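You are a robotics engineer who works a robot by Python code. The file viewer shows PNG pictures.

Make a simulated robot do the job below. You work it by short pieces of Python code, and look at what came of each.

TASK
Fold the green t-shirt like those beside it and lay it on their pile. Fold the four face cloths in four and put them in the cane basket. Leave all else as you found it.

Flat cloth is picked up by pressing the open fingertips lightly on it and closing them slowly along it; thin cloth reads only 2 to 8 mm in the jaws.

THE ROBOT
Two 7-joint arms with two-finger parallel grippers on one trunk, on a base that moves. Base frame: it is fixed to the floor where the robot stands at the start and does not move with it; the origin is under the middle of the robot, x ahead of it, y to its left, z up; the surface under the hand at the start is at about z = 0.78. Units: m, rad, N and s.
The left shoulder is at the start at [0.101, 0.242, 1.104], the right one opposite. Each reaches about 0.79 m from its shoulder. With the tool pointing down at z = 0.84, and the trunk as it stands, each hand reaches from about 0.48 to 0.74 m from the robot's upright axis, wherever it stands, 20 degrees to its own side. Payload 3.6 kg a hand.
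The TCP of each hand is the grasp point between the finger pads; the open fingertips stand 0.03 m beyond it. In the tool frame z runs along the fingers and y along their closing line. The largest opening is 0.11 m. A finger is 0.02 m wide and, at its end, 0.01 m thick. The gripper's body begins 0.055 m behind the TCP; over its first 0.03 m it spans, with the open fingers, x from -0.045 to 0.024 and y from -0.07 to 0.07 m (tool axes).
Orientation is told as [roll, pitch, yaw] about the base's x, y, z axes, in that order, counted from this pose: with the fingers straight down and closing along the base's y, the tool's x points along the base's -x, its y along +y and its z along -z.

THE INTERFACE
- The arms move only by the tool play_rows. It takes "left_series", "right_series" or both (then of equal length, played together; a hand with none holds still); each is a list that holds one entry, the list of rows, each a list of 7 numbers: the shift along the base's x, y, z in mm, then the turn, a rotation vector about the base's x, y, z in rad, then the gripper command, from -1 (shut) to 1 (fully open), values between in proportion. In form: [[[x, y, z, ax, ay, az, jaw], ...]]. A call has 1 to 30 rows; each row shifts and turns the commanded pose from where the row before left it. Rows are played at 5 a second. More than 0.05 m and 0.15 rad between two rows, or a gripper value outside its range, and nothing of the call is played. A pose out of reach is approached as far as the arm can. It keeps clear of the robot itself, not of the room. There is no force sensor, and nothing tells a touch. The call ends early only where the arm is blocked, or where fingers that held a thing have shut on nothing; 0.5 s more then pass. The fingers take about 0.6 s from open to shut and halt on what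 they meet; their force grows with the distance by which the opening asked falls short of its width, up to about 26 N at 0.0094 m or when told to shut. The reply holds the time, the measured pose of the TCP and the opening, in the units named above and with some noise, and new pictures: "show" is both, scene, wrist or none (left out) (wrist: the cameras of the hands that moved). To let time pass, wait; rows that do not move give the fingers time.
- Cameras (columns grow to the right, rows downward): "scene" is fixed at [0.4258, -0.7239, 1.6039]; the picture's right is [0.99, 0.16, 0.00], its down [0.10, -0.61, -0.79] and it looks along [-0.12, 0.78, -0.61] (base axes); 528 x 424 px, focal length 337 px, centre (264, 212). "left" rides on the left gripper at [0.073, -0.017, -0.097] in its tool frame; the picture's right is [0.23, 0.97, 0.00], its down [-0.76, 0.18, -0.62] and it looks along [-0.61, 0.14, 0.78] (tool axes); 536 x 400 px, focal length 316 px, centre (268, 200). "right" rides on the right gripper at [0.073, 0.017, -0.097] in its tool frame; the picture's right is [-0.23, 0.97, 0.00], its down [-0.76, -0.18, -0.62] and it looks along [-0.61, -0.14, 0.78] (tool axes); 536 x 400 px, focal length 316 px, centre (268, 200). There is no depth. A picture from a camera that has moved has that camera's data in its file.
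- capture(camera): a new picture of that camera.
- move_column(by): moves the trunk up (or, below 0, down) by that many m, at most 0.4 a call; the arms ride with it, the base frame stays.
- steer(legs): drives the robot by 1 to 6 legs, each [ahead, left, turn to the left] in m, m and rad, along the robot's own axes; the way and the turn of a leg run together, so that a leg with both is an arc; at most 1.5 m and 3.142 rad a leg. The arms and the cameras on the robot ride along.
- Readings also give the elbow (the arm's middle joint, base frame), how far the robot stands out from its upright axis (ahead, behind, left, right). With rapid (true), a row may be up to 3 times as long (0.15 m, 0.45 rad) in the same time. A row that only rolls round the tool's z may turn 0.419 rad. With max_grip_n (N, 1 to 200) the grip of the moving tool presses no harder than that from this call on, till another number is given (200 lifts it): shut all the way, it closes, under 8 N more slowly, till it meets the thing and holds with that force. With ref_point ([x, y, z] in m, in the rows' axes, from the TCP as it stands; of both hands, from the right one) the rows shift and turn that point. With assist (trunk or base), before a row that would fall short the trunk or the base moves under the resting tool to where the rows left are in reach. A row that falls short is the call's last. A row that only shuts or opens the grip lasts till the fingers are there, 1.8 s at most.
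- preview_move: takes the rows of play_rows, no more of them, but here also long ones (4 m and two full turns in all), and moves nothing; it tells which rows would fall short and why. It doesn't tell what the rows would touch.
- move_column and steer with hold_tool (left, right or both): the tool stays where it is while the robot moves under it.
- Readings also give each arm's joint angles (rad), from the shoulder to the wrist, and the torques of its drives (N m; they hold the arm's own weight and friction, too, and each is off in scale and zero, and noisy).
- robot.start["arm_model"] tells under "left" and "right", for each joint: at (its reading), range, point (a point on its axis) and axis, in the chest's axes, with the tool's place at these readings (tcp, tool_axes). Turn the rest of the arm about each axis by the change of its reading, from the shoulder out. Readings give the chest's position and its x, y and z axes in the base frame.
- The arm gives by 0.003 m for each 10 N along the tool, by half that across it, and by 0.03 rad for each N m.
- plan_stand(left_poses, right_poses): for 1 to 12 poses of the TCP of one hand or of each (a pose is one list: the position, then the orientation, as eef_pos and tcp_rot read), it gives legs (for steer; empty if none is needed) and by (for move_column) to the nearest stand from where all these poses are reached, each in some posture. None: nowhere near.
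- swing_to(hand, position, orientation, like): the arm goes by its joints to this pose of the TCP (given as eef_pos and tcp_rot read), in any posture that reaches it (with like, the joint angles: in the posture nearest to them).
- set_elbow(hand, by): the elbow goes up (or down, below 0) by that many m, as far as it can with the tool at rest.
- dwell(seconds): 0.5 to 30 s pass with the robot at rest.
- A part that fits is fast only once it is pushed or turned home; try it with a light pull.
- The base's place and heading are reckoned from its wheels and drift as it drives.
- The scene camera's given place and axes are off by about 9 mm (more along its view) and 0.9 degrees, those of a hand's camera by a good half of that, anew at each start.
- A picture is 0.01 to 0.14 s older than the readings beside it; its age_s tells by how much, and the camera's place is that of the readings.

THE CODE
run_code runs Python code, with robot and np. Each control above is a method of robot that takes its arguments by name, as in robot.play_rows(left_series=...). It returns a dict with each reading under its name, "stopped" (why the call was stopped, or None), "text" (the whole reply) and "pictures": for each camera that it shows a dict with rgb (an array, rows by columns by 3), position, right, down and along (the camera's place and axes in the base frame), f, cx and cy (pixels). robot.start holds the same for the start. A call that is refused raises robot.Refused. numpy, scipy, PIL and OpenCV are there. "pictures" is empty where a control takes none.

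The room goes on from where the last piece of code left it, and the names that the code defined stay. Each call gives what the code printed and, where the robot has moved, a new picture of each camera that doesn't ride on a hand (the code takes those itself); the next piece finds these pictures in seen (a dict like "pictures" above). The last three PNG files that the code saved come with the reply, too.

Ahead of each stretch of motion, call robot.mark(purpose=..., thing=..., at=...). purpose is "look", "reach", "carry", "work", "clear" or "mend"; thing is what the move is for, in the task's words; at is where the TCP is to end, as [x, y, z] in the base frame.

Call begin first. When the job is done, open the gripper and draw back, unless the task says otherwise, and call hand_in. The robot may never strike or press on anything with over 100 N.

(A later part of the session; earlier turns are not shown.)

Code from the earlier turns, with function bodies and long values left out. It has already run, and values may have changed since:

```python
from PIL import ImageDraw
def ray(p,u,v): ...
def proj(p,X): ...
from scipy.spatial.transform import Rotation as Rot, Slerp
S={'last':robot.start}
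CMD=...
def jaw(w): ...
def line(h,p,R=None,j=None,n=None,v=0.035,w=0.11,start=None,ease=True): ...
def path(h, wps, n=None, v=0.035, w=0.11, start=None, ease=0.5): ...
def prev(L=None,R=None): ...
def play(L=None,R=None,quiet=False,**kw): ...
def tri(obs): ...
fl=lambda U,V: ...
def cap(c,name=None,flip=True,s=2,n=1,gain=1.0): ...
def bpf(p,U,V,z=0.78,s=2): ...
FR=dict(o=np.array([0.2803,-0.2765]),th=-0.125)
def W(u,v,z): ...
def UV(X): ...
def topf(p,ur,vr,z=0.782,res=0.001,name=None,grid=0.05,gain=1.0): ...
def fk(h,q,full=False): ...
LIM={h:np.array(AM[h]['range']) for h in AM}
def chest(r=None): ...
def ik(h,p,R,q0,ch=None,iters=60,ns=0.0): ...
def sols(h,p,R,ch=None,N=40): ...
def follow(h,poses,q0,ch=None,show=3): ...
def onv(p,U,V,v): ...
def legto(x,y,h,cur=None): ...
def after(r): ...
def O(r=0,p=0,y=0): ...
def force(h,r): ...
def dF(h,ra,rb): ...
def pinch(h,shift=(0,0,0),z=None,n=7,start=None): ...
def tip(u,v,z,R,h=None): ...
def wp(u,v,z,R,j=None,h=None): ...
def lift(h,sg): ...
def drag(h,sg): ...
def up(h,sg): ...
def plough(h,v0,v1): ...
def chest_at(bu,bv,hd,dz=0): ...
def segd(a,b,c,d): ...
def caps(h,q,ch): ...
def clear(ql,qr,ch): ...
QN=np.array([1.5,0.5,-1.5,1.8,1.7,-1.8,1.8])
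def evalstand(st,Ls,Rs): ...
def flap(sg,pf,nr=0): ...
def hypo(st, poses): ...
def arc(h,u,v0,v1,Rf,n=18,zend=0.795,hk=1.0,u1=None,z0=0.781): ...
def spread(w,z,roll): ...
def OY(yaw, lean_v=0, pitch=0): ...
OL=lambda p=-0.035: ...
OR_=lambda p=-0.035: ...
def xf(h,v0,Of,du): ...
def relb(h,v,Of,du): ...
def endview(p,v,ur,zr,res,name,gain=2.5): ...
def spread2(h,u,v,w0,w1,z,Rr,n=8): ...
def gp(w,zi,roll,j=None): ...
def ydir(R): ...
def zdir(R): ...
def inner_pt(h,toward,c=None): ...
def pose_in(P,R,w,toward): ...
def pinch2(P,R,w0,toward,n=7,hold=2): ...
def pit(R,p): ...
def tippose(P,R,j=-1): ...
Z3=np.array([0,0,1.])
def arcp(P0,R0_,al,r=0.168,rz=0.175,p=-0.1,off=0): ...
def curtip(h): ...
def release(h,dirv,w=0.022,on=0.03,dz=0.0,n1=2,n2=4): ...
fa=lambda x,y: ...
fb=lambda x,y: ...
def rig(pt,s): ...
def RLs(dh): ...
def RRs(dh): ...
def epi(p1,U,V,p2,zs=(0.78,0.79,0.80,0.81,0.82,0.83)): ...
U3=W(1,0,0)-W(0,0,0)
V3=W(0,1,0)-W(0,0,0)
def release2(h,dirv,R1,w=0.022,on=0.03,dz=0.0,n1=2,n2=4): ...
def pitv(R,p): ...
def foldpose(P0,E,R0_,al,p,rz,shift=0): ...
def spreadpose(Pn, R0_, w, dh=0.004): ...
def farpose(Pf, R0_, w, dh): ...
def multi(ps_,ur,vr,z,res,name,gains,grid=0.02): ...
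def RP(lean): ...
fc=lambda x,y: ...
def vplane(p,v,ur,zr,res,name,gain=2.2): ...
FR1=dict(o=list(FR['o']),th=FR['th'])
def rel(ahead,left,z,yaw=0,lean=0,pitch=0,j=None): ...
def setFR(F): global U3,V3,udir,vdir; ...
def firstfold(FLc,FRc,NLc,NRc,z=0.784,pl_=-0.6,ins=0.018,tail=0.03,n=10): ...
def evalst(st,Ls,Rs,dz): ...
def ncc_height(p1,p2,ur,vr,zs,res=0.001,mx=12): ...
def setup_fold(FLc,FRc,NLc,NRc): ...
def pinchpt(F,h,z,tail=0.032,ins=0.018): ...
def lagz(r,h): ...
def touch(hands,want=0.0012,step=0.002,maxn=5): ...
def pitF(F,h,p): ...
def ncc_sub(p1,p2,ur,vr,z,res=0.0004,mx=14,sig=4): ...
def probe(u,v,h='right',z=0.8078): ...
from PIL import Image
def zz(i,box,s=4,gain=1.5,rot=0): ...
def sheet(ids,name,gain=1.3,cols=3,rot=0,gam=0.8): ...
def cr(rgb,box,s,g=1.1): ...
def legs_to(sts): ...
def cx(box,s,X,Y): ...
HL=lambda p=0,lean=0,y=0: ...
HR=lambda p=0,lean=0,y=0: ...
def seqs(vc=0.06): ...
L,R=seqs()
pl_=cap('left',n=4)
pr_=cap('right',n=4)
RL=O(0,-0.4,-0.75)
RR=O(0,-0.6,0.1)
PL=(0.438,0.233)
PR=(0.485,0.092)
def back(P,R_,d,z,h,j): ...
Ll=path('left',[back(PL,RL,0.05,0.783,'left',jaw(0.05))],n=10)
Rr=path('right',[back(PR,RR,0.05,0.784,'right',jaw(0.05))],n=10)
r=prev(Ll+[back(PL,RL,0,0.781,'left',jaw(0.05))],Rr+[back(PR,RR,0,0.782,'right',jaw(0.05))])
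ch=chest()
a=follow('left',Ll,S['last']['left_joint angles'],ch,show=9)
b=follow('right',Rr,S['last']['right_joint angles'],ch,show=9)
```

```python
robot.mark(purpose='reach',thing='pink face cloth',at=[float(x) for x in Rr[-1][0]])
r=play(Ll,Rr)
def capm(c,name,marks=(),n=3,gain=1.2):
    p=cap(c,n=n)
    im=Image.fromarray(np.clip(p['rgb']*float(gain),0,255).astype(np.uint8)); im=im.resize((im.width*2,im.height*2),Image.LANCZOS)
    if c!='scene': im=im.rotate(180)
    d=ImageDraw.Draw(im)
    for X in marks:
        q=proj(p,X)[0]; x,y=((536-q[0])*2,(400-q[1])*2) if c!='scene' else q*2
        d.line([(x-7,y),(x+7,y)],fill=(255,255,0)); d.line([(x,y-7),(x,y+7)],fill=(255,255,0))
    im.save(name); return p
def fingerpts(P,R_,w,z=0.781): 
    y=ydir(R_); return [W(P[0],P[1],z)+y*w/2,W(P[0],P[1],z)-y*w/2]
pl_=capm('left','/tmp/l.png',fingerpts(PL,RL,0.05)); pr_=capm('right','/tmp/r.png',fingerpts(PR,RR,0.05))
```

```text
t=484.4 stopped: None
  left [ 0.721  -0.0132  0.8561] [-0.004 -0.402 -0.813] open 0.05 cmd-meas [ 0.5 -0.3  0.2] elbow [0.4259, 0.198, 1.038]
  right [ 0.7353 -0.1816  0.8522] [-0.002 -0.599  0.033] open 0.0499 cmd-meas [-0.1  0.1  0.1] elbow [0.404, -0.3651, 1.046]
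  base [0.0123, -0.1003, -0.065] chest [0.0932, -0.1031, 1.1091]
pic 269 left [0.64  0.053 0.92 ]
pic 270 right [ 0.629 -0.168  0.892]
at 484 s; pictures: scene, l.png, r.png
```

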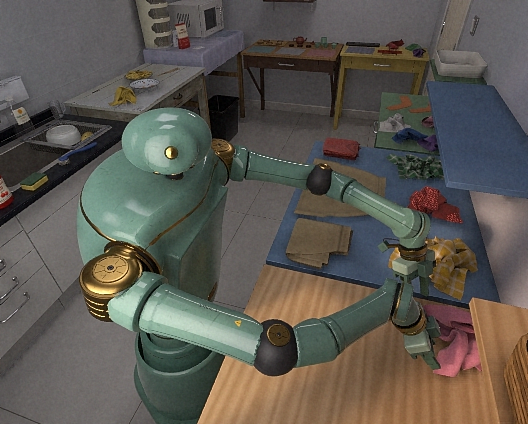

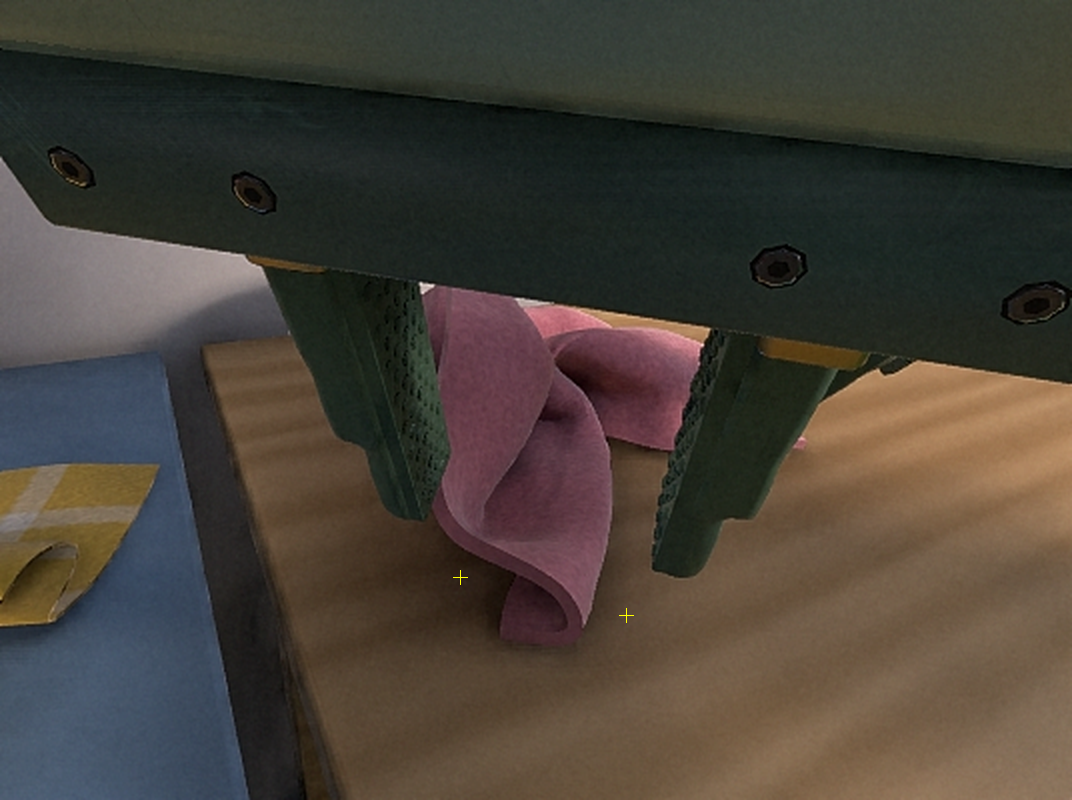

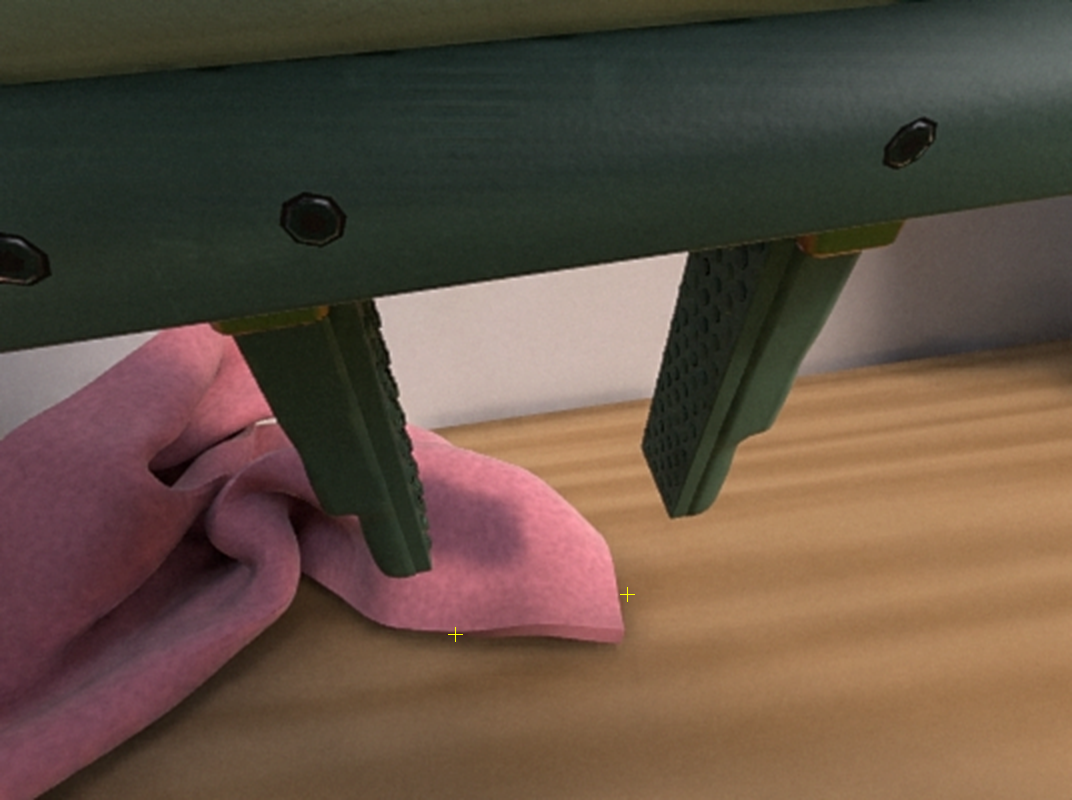

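```python
for U,V,z in [(500,638,0.782),(580,640,0.782),(585,600,0.793),(517,575,0.784),(440,510,0.81)]: print('L',UV(bpf(pl_,U,V,z)).round(3))
for U,V,z in [(622,643,0.779),(610,548,0.786),(430,632,0.780),(545,640,0.783),(300,575,0.78)]: print('R',UV(bpf(pr_,U,V,z)).round(3))
print(UV(tri([(pl_,*fl(805,443)),(pr_,*fl(622,637))])[0]))
```

```text
L [0.429 0.252 0.782]
L [0.419 0.233 0.782]
L [0.422 0.23  0.793]
L [0.446 0.237 0.784]
L [0.454 0.259 0.81 ]
R [0.47  0.073 0.779]
R [0.505 0.068 0.786]
R [0.487 0.125 0.78 ]
R [0.471 0.093 0.783]
R [0.53  0.172 0.78 ]
[0.4698 0.0729 0.7781]
at 484 s; pictures: none, as the robot has not moved
```

```python
PL=(0.437,0.232); PR=(0.497,0.084)
Ll=line('left',tip(*PL,0.7822,RL,'left'),RL,jaw(0.046),n=4); Rr=line('right',tip(*PR,0.7845,RR,'right'),RR,jaw(0.05),n=4)
r=play(Ll,Rr)
pl_=capm('left','/tmp/l.png'); pr_=capm('right','/tmp/r.png')
```

```text
t=486.1 stopped: None
  left [ 0.7329 -0.0287  0.8091] [-0.004 -0.402 -0.815] open 0.0471 cmd-meas [0.9 0.1 0.3] elbow [0.4268, 0.1581, 1.0189]
  right [ 0.7725 -0.1898  0.8128] [ 0.002 -0.599  0.032] open 0.0499 cmd-meas [ 2.3  0.5 -1.2] elbow [0.3931, -0.2698, 1.0339]
  base [0.0122, -0.1003, -0.065] chest [0.0932, -0.1032, 1.1091]
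pic 271 left [0.652 0.037 0.873]
pic 272 right [ 0.666 -0.176  0.852]
at 487 s; pictures: scene, l.png, r.png
```

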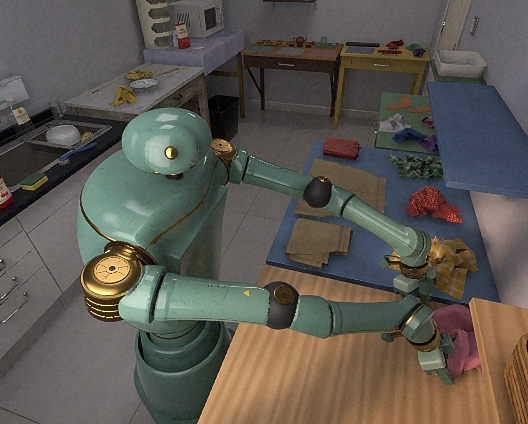

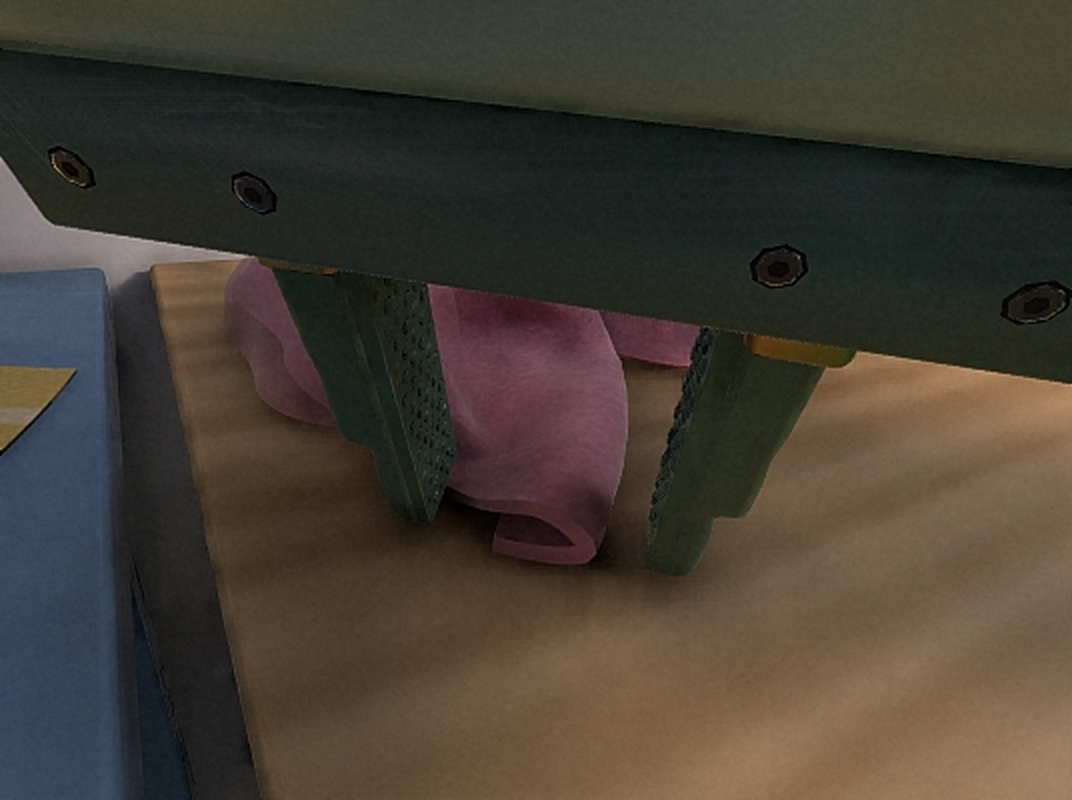

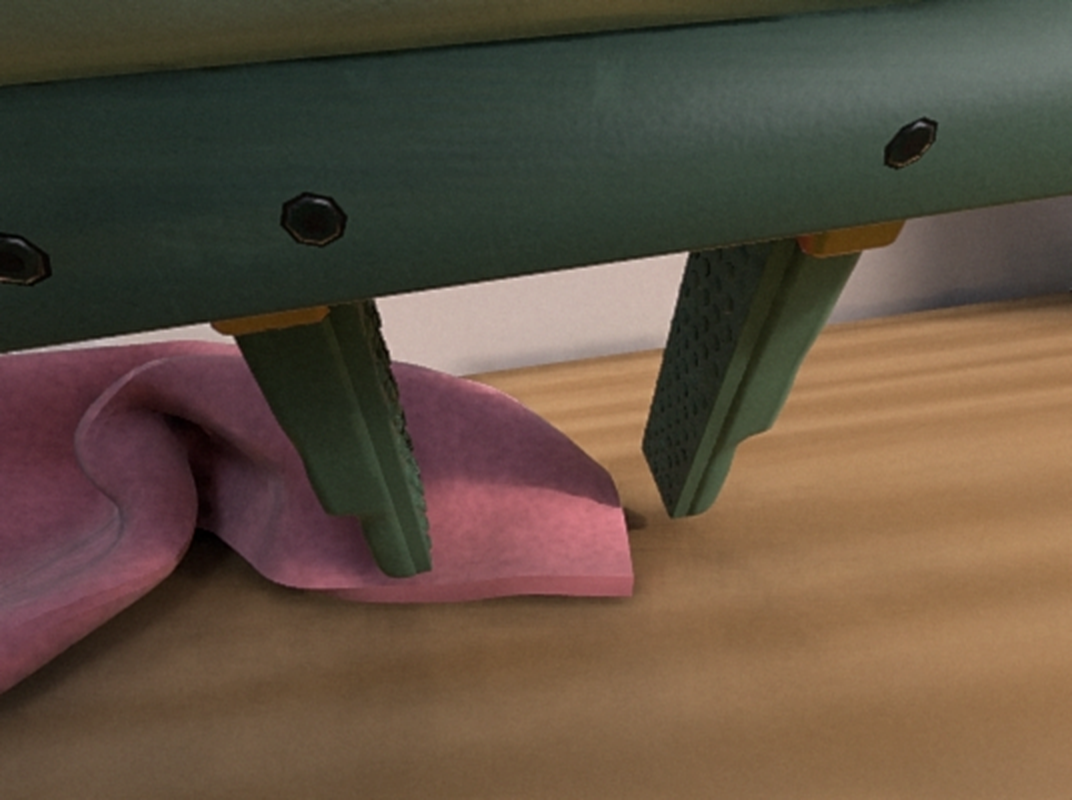

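```python
Ll=pinch('left',z=CMD['left']['p'][2]-0.001,n=6); Rr=pinch('right',z=CMD['right']['p'][2]-0.0015,n=6)
r=play(Ll,Rr)
pl_=capm('left','/tmp/l.png'); pr_=capm('right','/tmp/r.png')
```

```text
t=498.7 stopped: None
  left [ 0.7334 -0.0282  0.809 ] [ 0.    -0.401 -0.817] open 0.007 cmd-meas [ 0.4 -0.4 -0.6] elbow [0.4268, 0.1581, 1.0189]
  right [ 0.7726 -0.1896  0.8124] [ 0.006 -0.6    0.03 ] open 0.005 cmd-meas [ 2.2  0.3 -2.3] elbow [0.3922, -0.267, 1.035]
  base [0.0123, -0.1003, -0.065] chest [0.0931, -0.1032, 1.1091]
pic 273 left [0.652 0.037 0.873]
pic 274 right [ 0.666 -0.176  0.852]
at 499 s; pictures: scene, l.png, r.png
```

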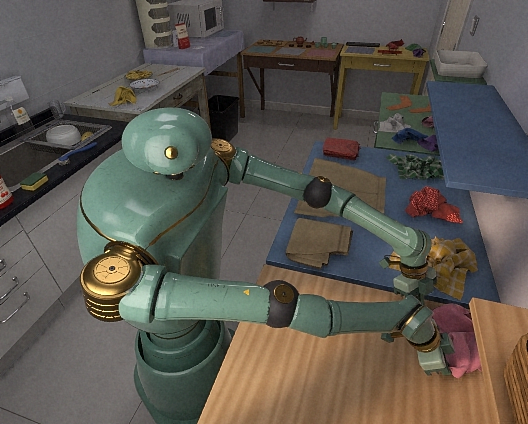

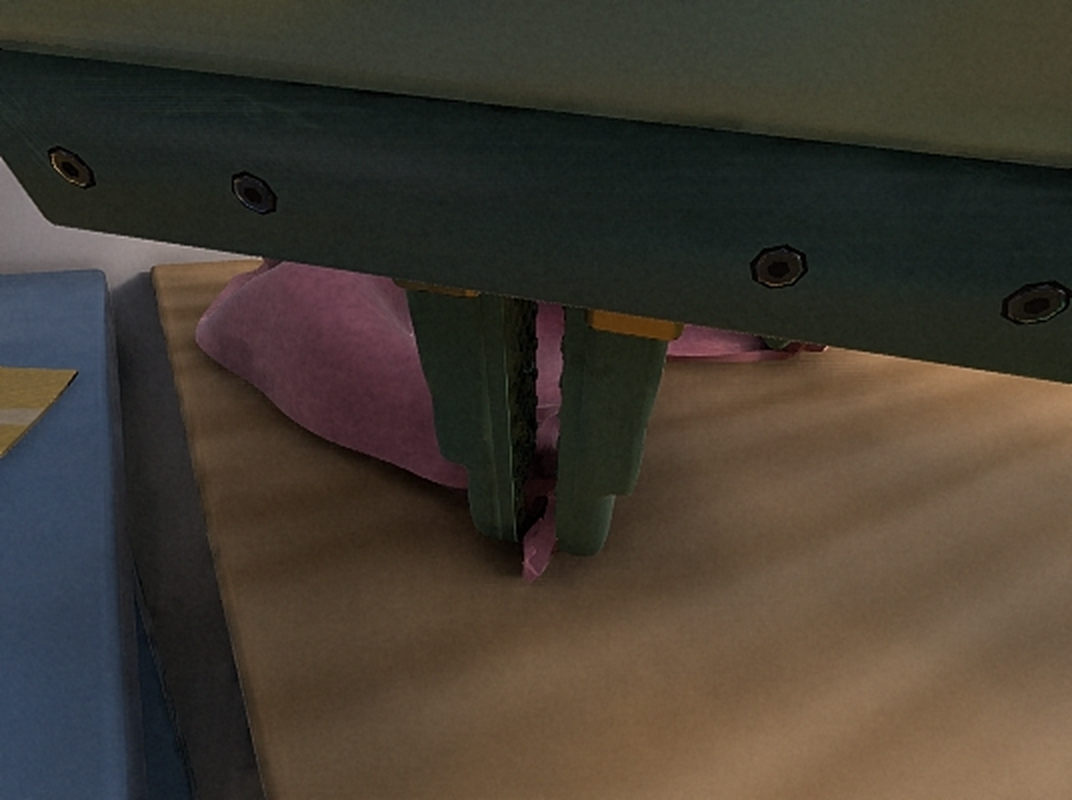

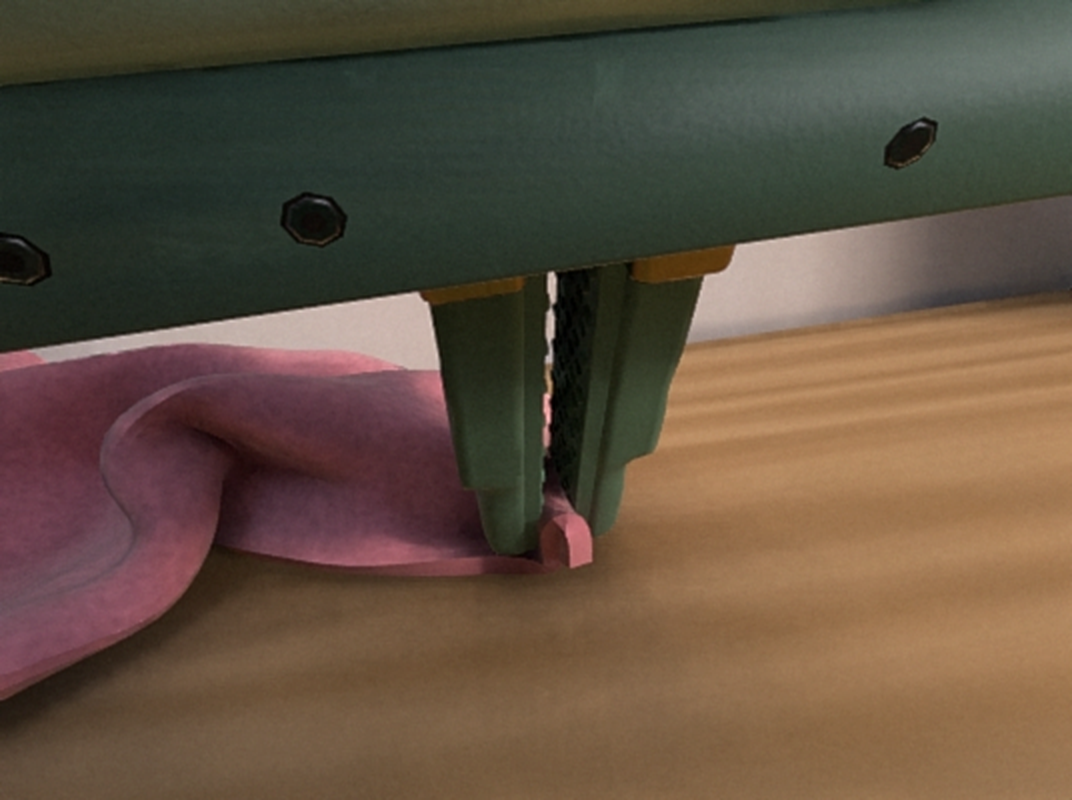

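```python
RL1=O(0,-0.25,-0.7); RR1=O(0,-0.25,0.6)
Ll=path('left',[wp(0.36,0.225,0.86,O(0,-0.35,-0.72),-1),wp(0.24,0.2,1.0,RL1,-1),wp(0.19,0.19,1.12,RL1,-1)],n=18)
Rr=path('right',[wp(0.39,0.035,0.86,O(0,-0.45,0.3),-1),wp(0.25,-0.015,1.0,RR1,-1),wp(0.19,-0.035,1.12,RR1,-1)],n=18)
r=prev(Ll,Rr)
if 'every row' in r['text']:
    robot.mark(purpose='work',thing='pink face cloth',at=[float(x) for x in Rr[-1][0]])
    r=play(Ll,Rr)
    pl_=capm('left','/tmp/l.png'); pr_=capm('right','/tmp/r.png'); ps=capm('scene','/tmp/s.png')
```

```text
every row is in reach
t=502.8 stopped: None
  left [ 0.4851 -0.0588  1.1489] [-0.002 -0.251 -0.763] open 0.0053 cmd-meas [2.1 1.4 0.2] elbow [0.382, 0.243, 1.251]
  right [ 0.4689 -0.2894  1.1506] [ 0.005 -0.255  0.529] open 0.0052 cmd-meas [ 2.2 -1.4 -1.5] elbow [0.2928, -0.5511, 1.237]
  base [0.0122, -0.1003, -0.065] chest [0.0931, -0.1033, 1.1089]
pic 275 left [ 0.408 -0.005  1.228]
pic 276 right [ 0.385 -0.319  1.224]
pic 277 scene [ 0.426 -0.719  1.598]
at 505 s; pictures: scene, l.png, r.png, s.png
```

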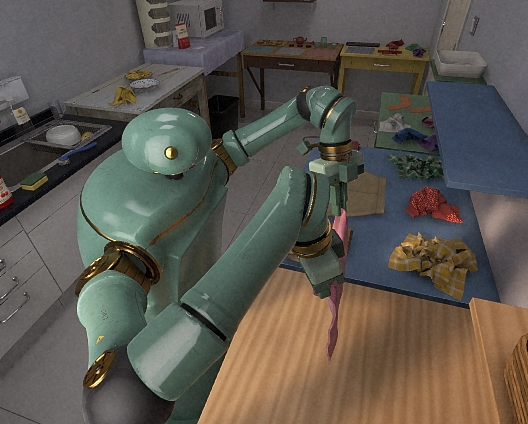

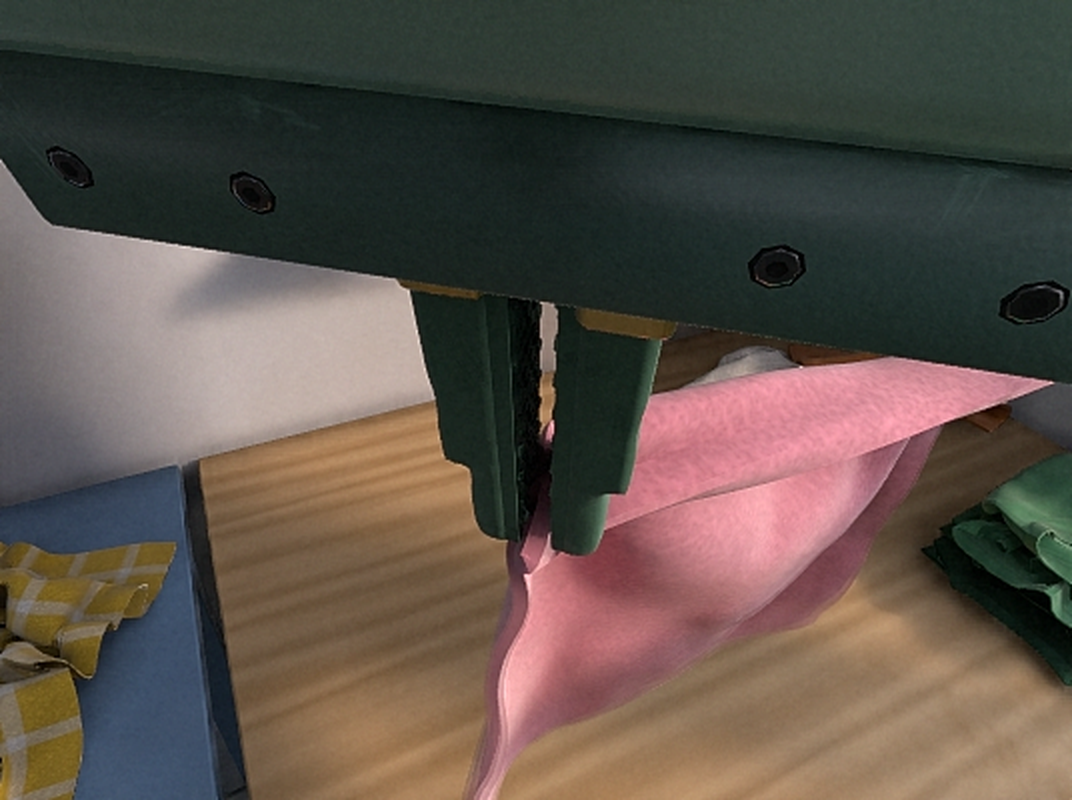

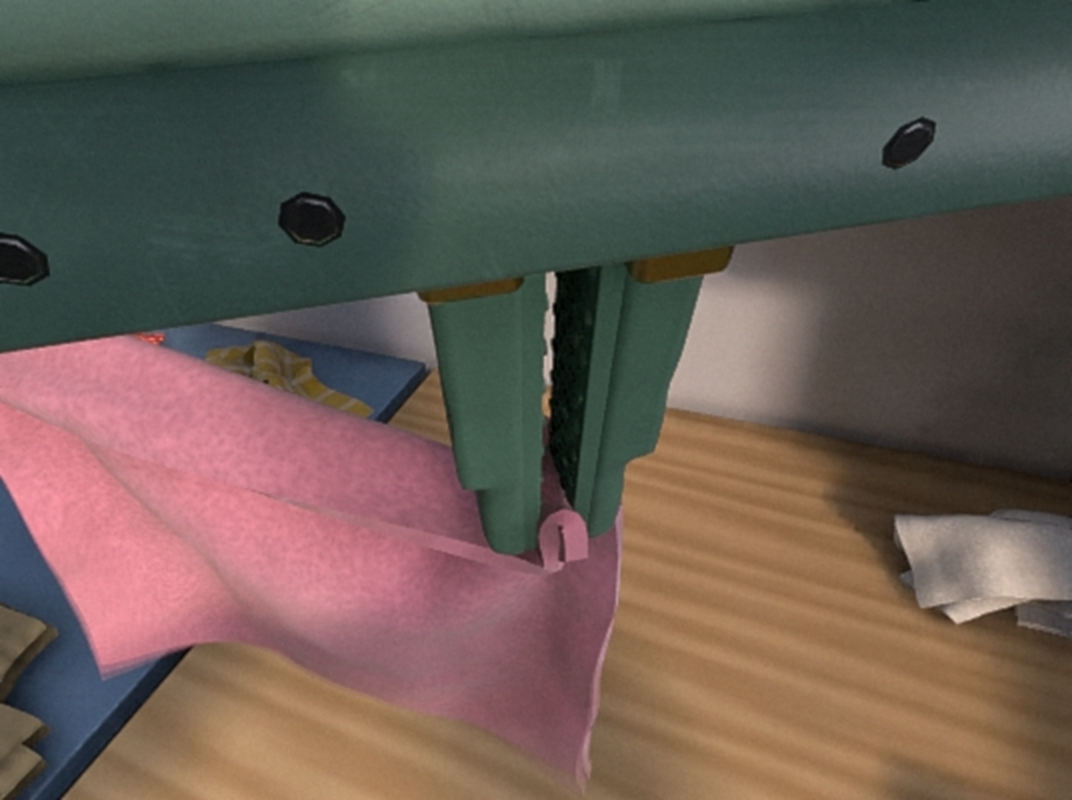

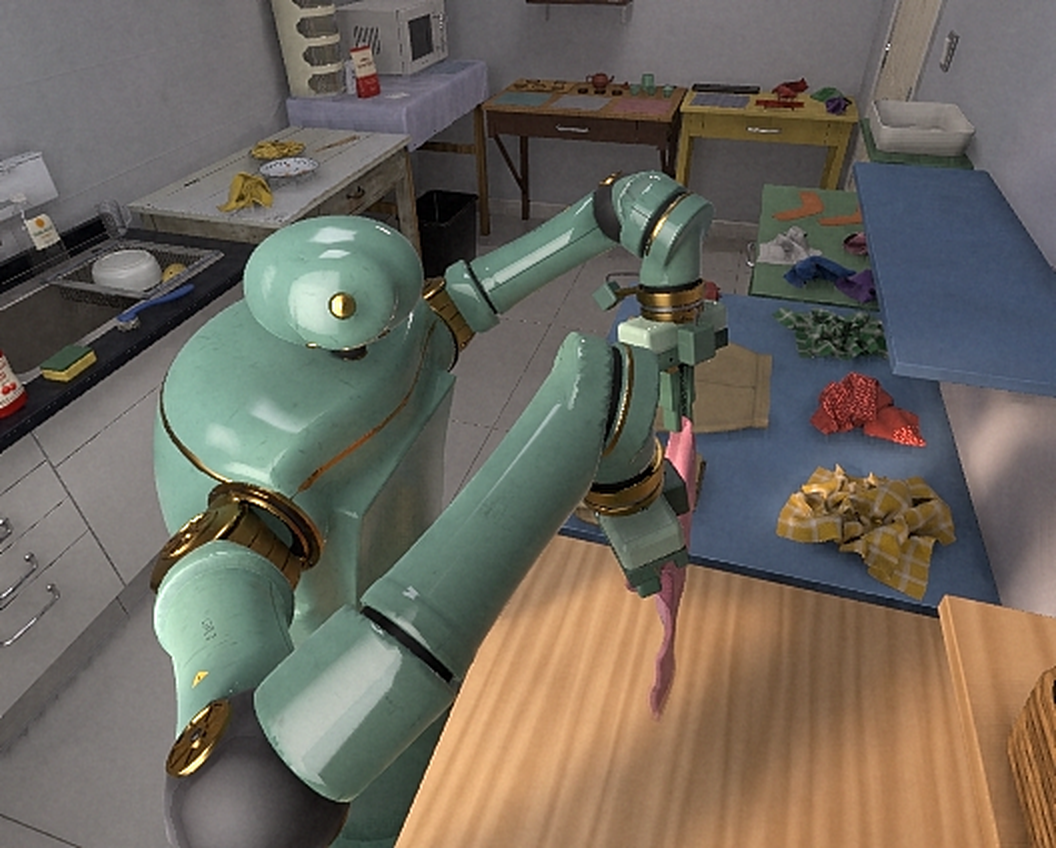

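```python
def toFR(p,Fa=None,Fb=None):
    Fa=Fa or FR1; Fb=Fb or FR
    Rz=Rot.from_euler('z',Fb['th']-Fa['th']); q=dict(p)
    q['position']=Rz.apply(np.array(p['position'])-[*Fa['o'],0])+[*Fb['o'],0]
    for k in ('right','down','along'): q[k]=Rz.apply(p[k])
    return q
ps=toFR(ps)
X,e=tri([(pl_,*fl(810,627)),(pr_,*fl(582,792))]); print(UV(X),e)
X,e=tri([(pl_,*fl(810,627)),(pr_,*fl(582,792)),(ps,327.5,359)]); print(UV(X),e)
for u in (0.17,0.19,0.21):
    o=pr_['position']; d=ray(pr_,*fl(105,678)); t=(u-UV(o)[0])/(d@U3); print(UV(o+t*d))
```

```text
[ 0.2171 -0.0278  0.8951] [array([0.7, 1.1]), array([ 0.4, -1.6])]
[ 0.2171 -0.028   0.8948] [array([0.6, 1. ]), array([ 0.2, -1.8]), array([ 0.1, -0.1])]
[0.17   0.2007 0.9428]
[0.19   0.2793 0.862 ]
[0.21   0.3579 0.7813]
at 505 s; pictures: none, as the robot has not moved
```

```python
def both(wps,vc,half,RLs_,RRs_,n):
    return (path('left',[wp(u,vc+half,z,R_,-1) for (u,z),R_ in zip(wps,RLs_)],n=n,ease=0.3),
            path('right',[wp(u,vc-half,z,R_,-1) for (u,z),R_ in zip(wps,RRs_)],n=n,ease=0.3))
RL2=O(0,-0.1,-0.8); RR2=O(0,-0.1,0.7)
Ll,Rr=both([(0.16,1.04),(0.20,0.995),(0.27,0.925),(0.335,0.885)],0.078,0.111,[RL1,RL1,RL2,RL2],[RR1,RR1,RR2,RR2],16)
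r=prev(Ll,Rr)
if 'every row' in r['text']:
    robot.mark(purpose='work',thing='pink face cloth',at=[float(x) for x in Rr[-1][0]])
    r=play(Ll,Rr)
    pl_=capm('left','/tmp/l.png'); pr_=capm('right','/tmp/r.png'); ps=toFR(cap('scene',n=3))
    multi([pl_,pr_,ps],(0.1,0.42),(-0.12,0.28),0.783,0.0008,'/tmp/z1.png',[1.3,1.2,1.2],grid=0.02)
```

```text
every row is in reach
t=509.1 stopped: None
  left [ 0.6332 -0.0726  0.9165] [-0.002 -0.106 -0.862] open 0.0052 cmd-meas [ 2.   1.7 -1.6] elbow [0.4389, 0.169, 1.0969]
  right [ 0.6174 -0.2953  0.9171] [ 0.007 -0.105  0.63 ] open 0.0051 cmd-meas [ 2.5 -1.2 -2.2] elbow [0.3761, -0.49, 1.1]
  base [0.0123, -0.1003, -0.065] chest [0.0942, -0.1032, 1.1066]
pic 278 left [ 0.571 -0.021  1.006]
pic 279 right [ 0.547 -0.326  1.002]
pic 280 scene [ 0.426 -0.719  1.598]
at 509 s; pictures: scene, l.png, r.png, z1.png
```

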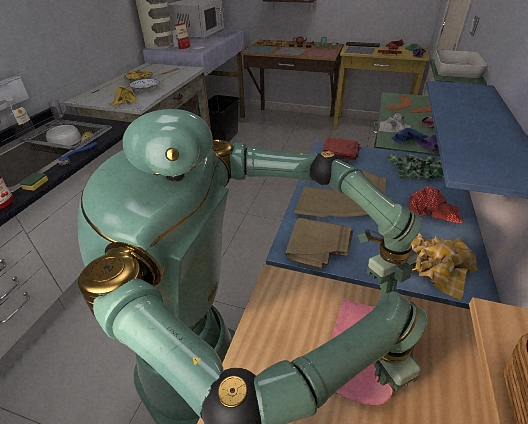

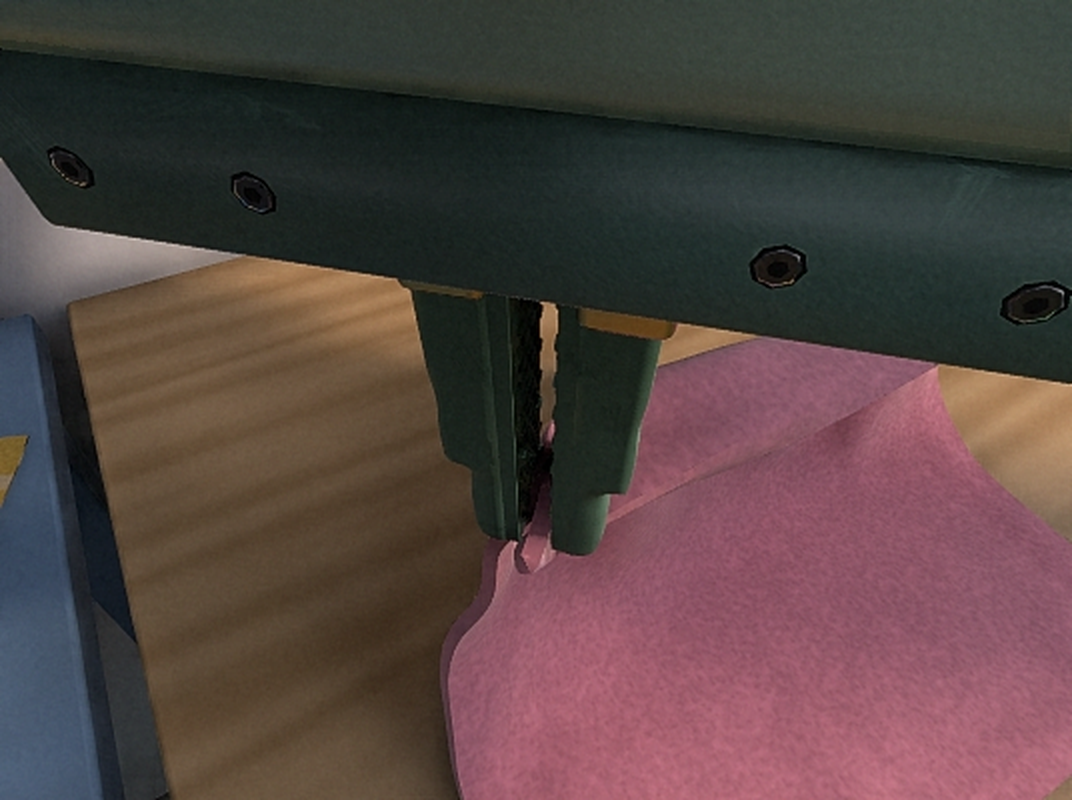

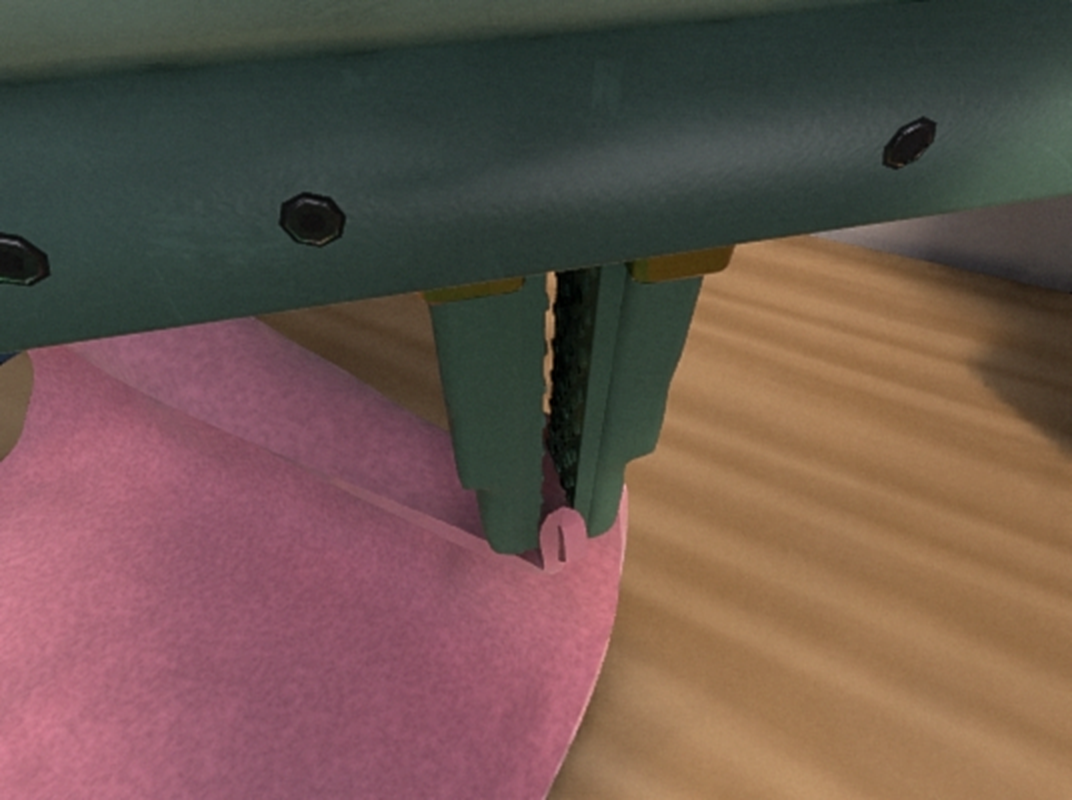

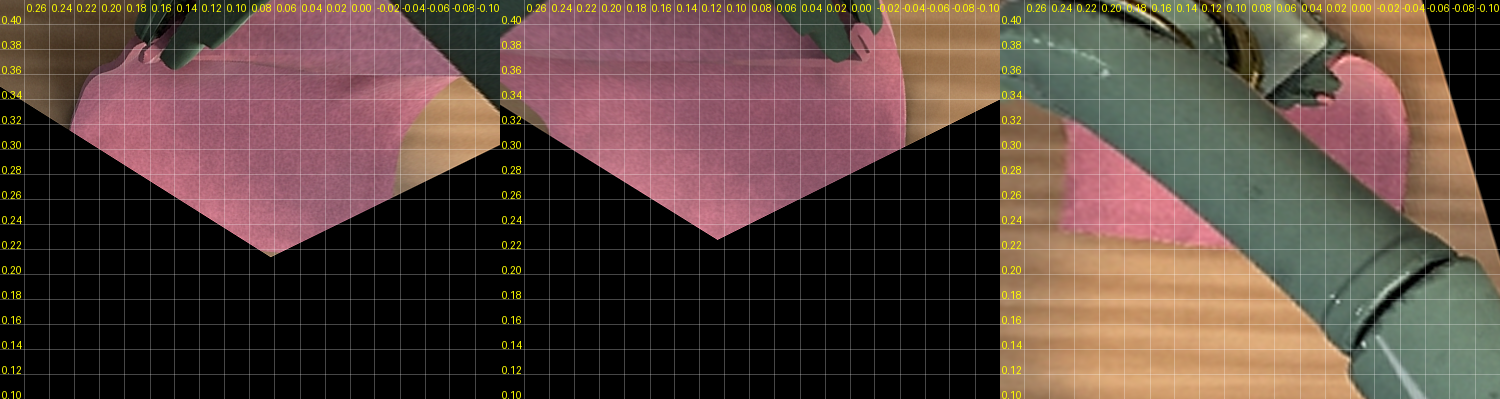

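```python
RL3=O(0,-0.3,-0.55); RR3=O(0,-0.35,0.0)
Ll=path('left',[wp(0.29,0.2,0.865,O(0,-0.2,-0.7),-1),wp(0.252,0.204,0.825,RL3,-1,'left')],n=7)
Rr=path('right',[wp(0.275,-0.022,0.865,O(0,-0.2,0.35),-1),wp(0.233,-0.018,0.825,RR3,-1,'right')],n=7)
r=prev(Ll,Rr)
if 'every row' in r['text']:
    robot.mark(purpose='work',thing='pink face cloth',at=[float(x) for x in Rr[-1][0]])
    r=play(Ll,Rr)
    pl_=capm('left','/tmp/l.png'); pr_=capm('right','/tmp/r.png'); ps=toFR(cap('scene',n=3))
    multi([pl_,pr_,ps],(0.1,0.42),(-0.12,0.28),0.783,0.0008,'/tmp/z1.png',[1.3,1.2,1.2],grid=0.02)
```

```text
every row is in reach
t=511.1 stopped: None
  left [ 0.5469 -0.0491  0.8538] [-0.004 -0.3   -0.616] open 0.0052 cmd-meas [ 1.2  1.5 -0.5] elbow [0.4128, 0.259, 1.0589]
  right [ 0.5092 -0.2718  0.8569] [ 0.007 -0.349 -0.066] open 0.0052 cmd-meas [ 2.1 -0.4 -1.4] elbow [0.346, -0.5369, 1.0841]
  base [0.0123, -0.1003, -0.065] chest [0.0942, -0.1033, 1.1066]
pic 281 left [ 0.46  -0.004  0.928]
pic 282 right [ 0.417 -0.249  0.922]
pic 283 scene [ 0.426 -0.719  1.598]
at 512 s; pictures: scene, l.png, r.png, z1.png
```

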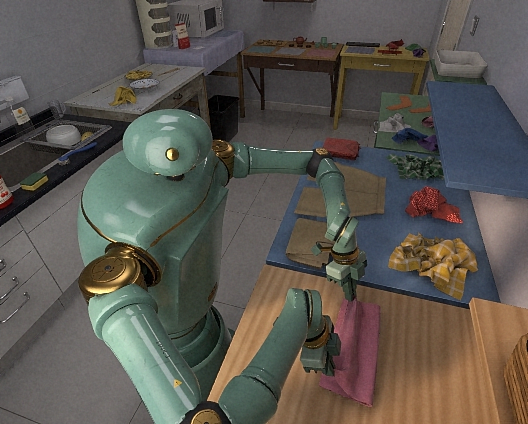

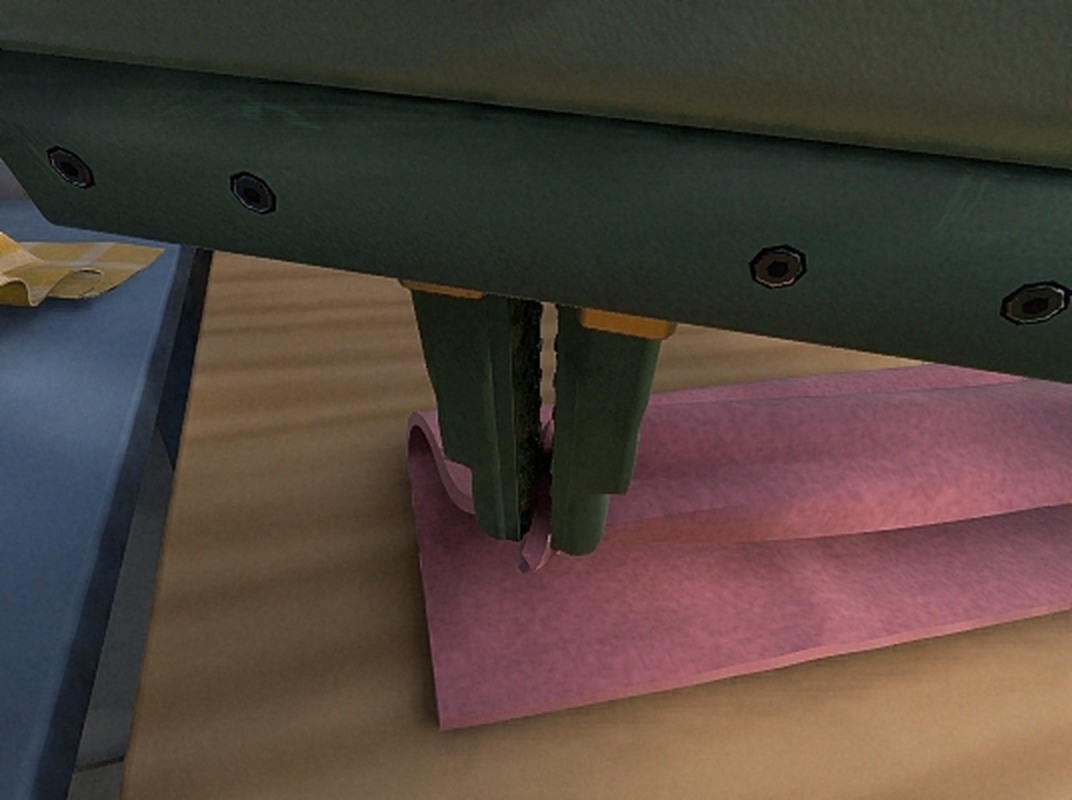

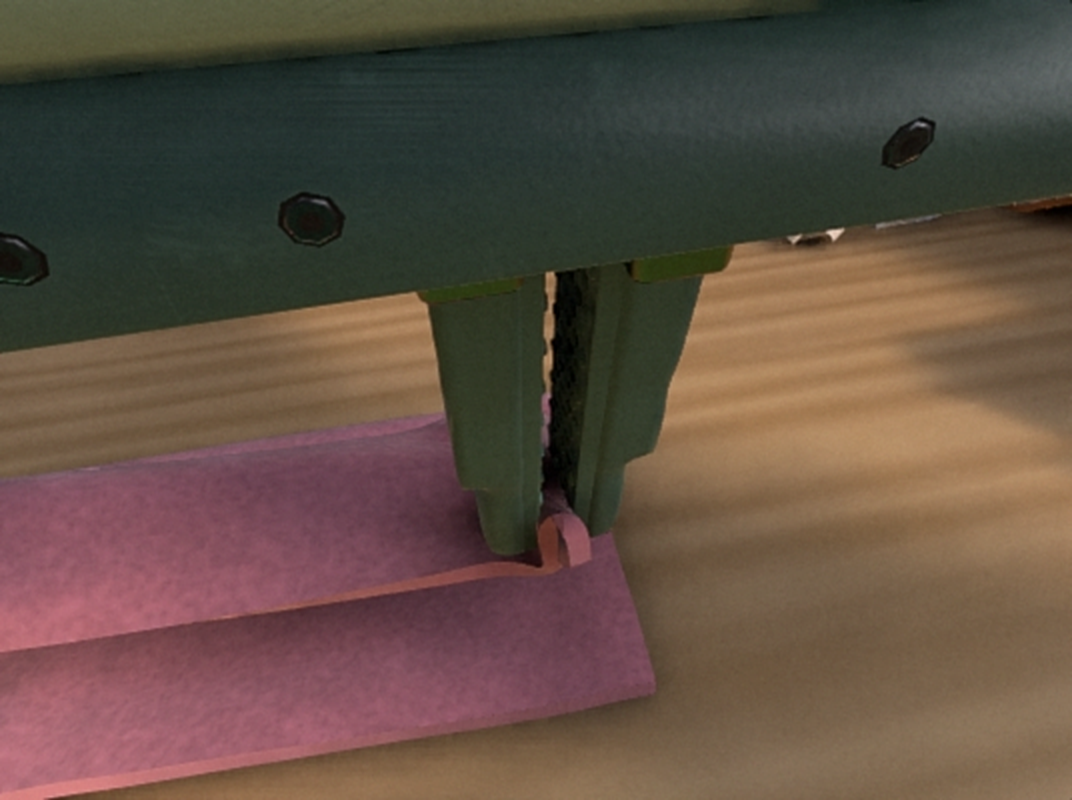

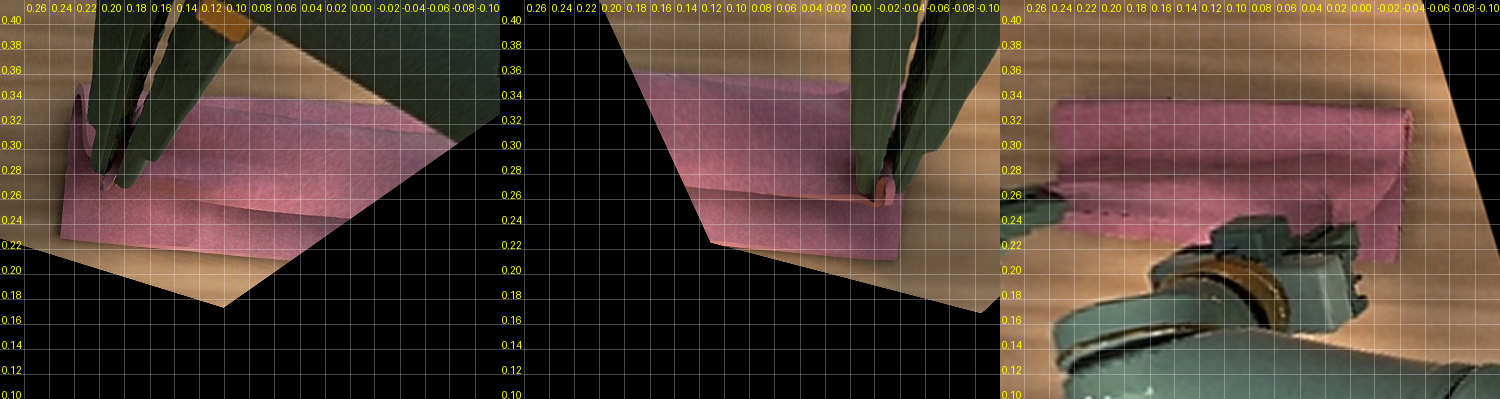

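```python
Ll=line('left',tip(0.241,0.206,0.7935,RL3,'left'),RL3,-1,n=3); Rr=line('right',tip(0.224,-0.015,0.7935,RR3,'right'),RR3,-1,n=3)
def opening(h,start,out,w=0.032,n=3,up=0.05,nu=3,drift=0.004):
    # inner finger stays, outer finger goes out, then lift
    p,R_,j=start; P=p+0.03*zdir(R_); y=ydir(R_); y=y*np.sign(y@out); P=P-y*0.003
    o=[pose_in(P+y*drift*i/n,R_,0.006+(w-0.006)*i/n,-y) for i in range(1,n+1)]
    q=o[-1]; o+=[(q[0]+Z3*up*(i/nu)**1.3,R_,q[2]) for i in range(1,nu+1)]
    return o
Ll+=opening('left',Ll[-1],V3,up=0.09,nu=4); Rr+=opening('right',Rr[-1],-V3,up=0.09,nu=4)
robot.mark(purpose='work',thing='pink face cloth',at=[float(x) for x in Rr[2][0]])
r=play(Ll[:3],Rr[:3],quiet=True)
robot.mark(purpose='clear',thing='pink face cloth',at=[float(x) for x in Rr[-1][0]])
r=play(Ll[3:],Rr[3:])
def look3(ur,vr,z=0.788,res=0.0008,g=(1.3,1.2,1.2)):
    global pl_,pr_,ps
    pl_=capm('left','/tmp/l.png',gain=g[0]); pr_=capm('right','/tmp/r.png',gain=g[1]); ps=toFR(cap('scene',n=3))
    multi([pl_,pr_,ps],ur,vr,z,res,'/tmp/z1.png',list(g),grid=0.02)
look3((0.12,0.42),(-0.12,0.28))
```

```text
t=514.8 stopped: None
  left [ 0.546  -0.0313  0.9118] [-0.004 -0.3   -0.614] open 0.0322 cmd-meas [ 1.1  0.3 -0. ] elbow [0.408, 0.2759, 1.0939]
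  right [ 0.4991 -0.2858  0.9158] [ 0.    -0.351 -0.066] open 0.0321 cmd-meas [ 2.2  0.2 -1.8] elbow [0.3328, -0.5519, 1.1198]
  base [0.0122, -0.1002, -0.065] chest [0.0944, -0.1032, 1.1065]
pic 284 left [0.459 0.013 0.986]
pic 285 right [ 0.407 -0.263  0.98 ]
pic 286 scene [ 0.426 -0.719  1.598]
at 515 s; pictures: scene, l.png, r.png, z1.png
```

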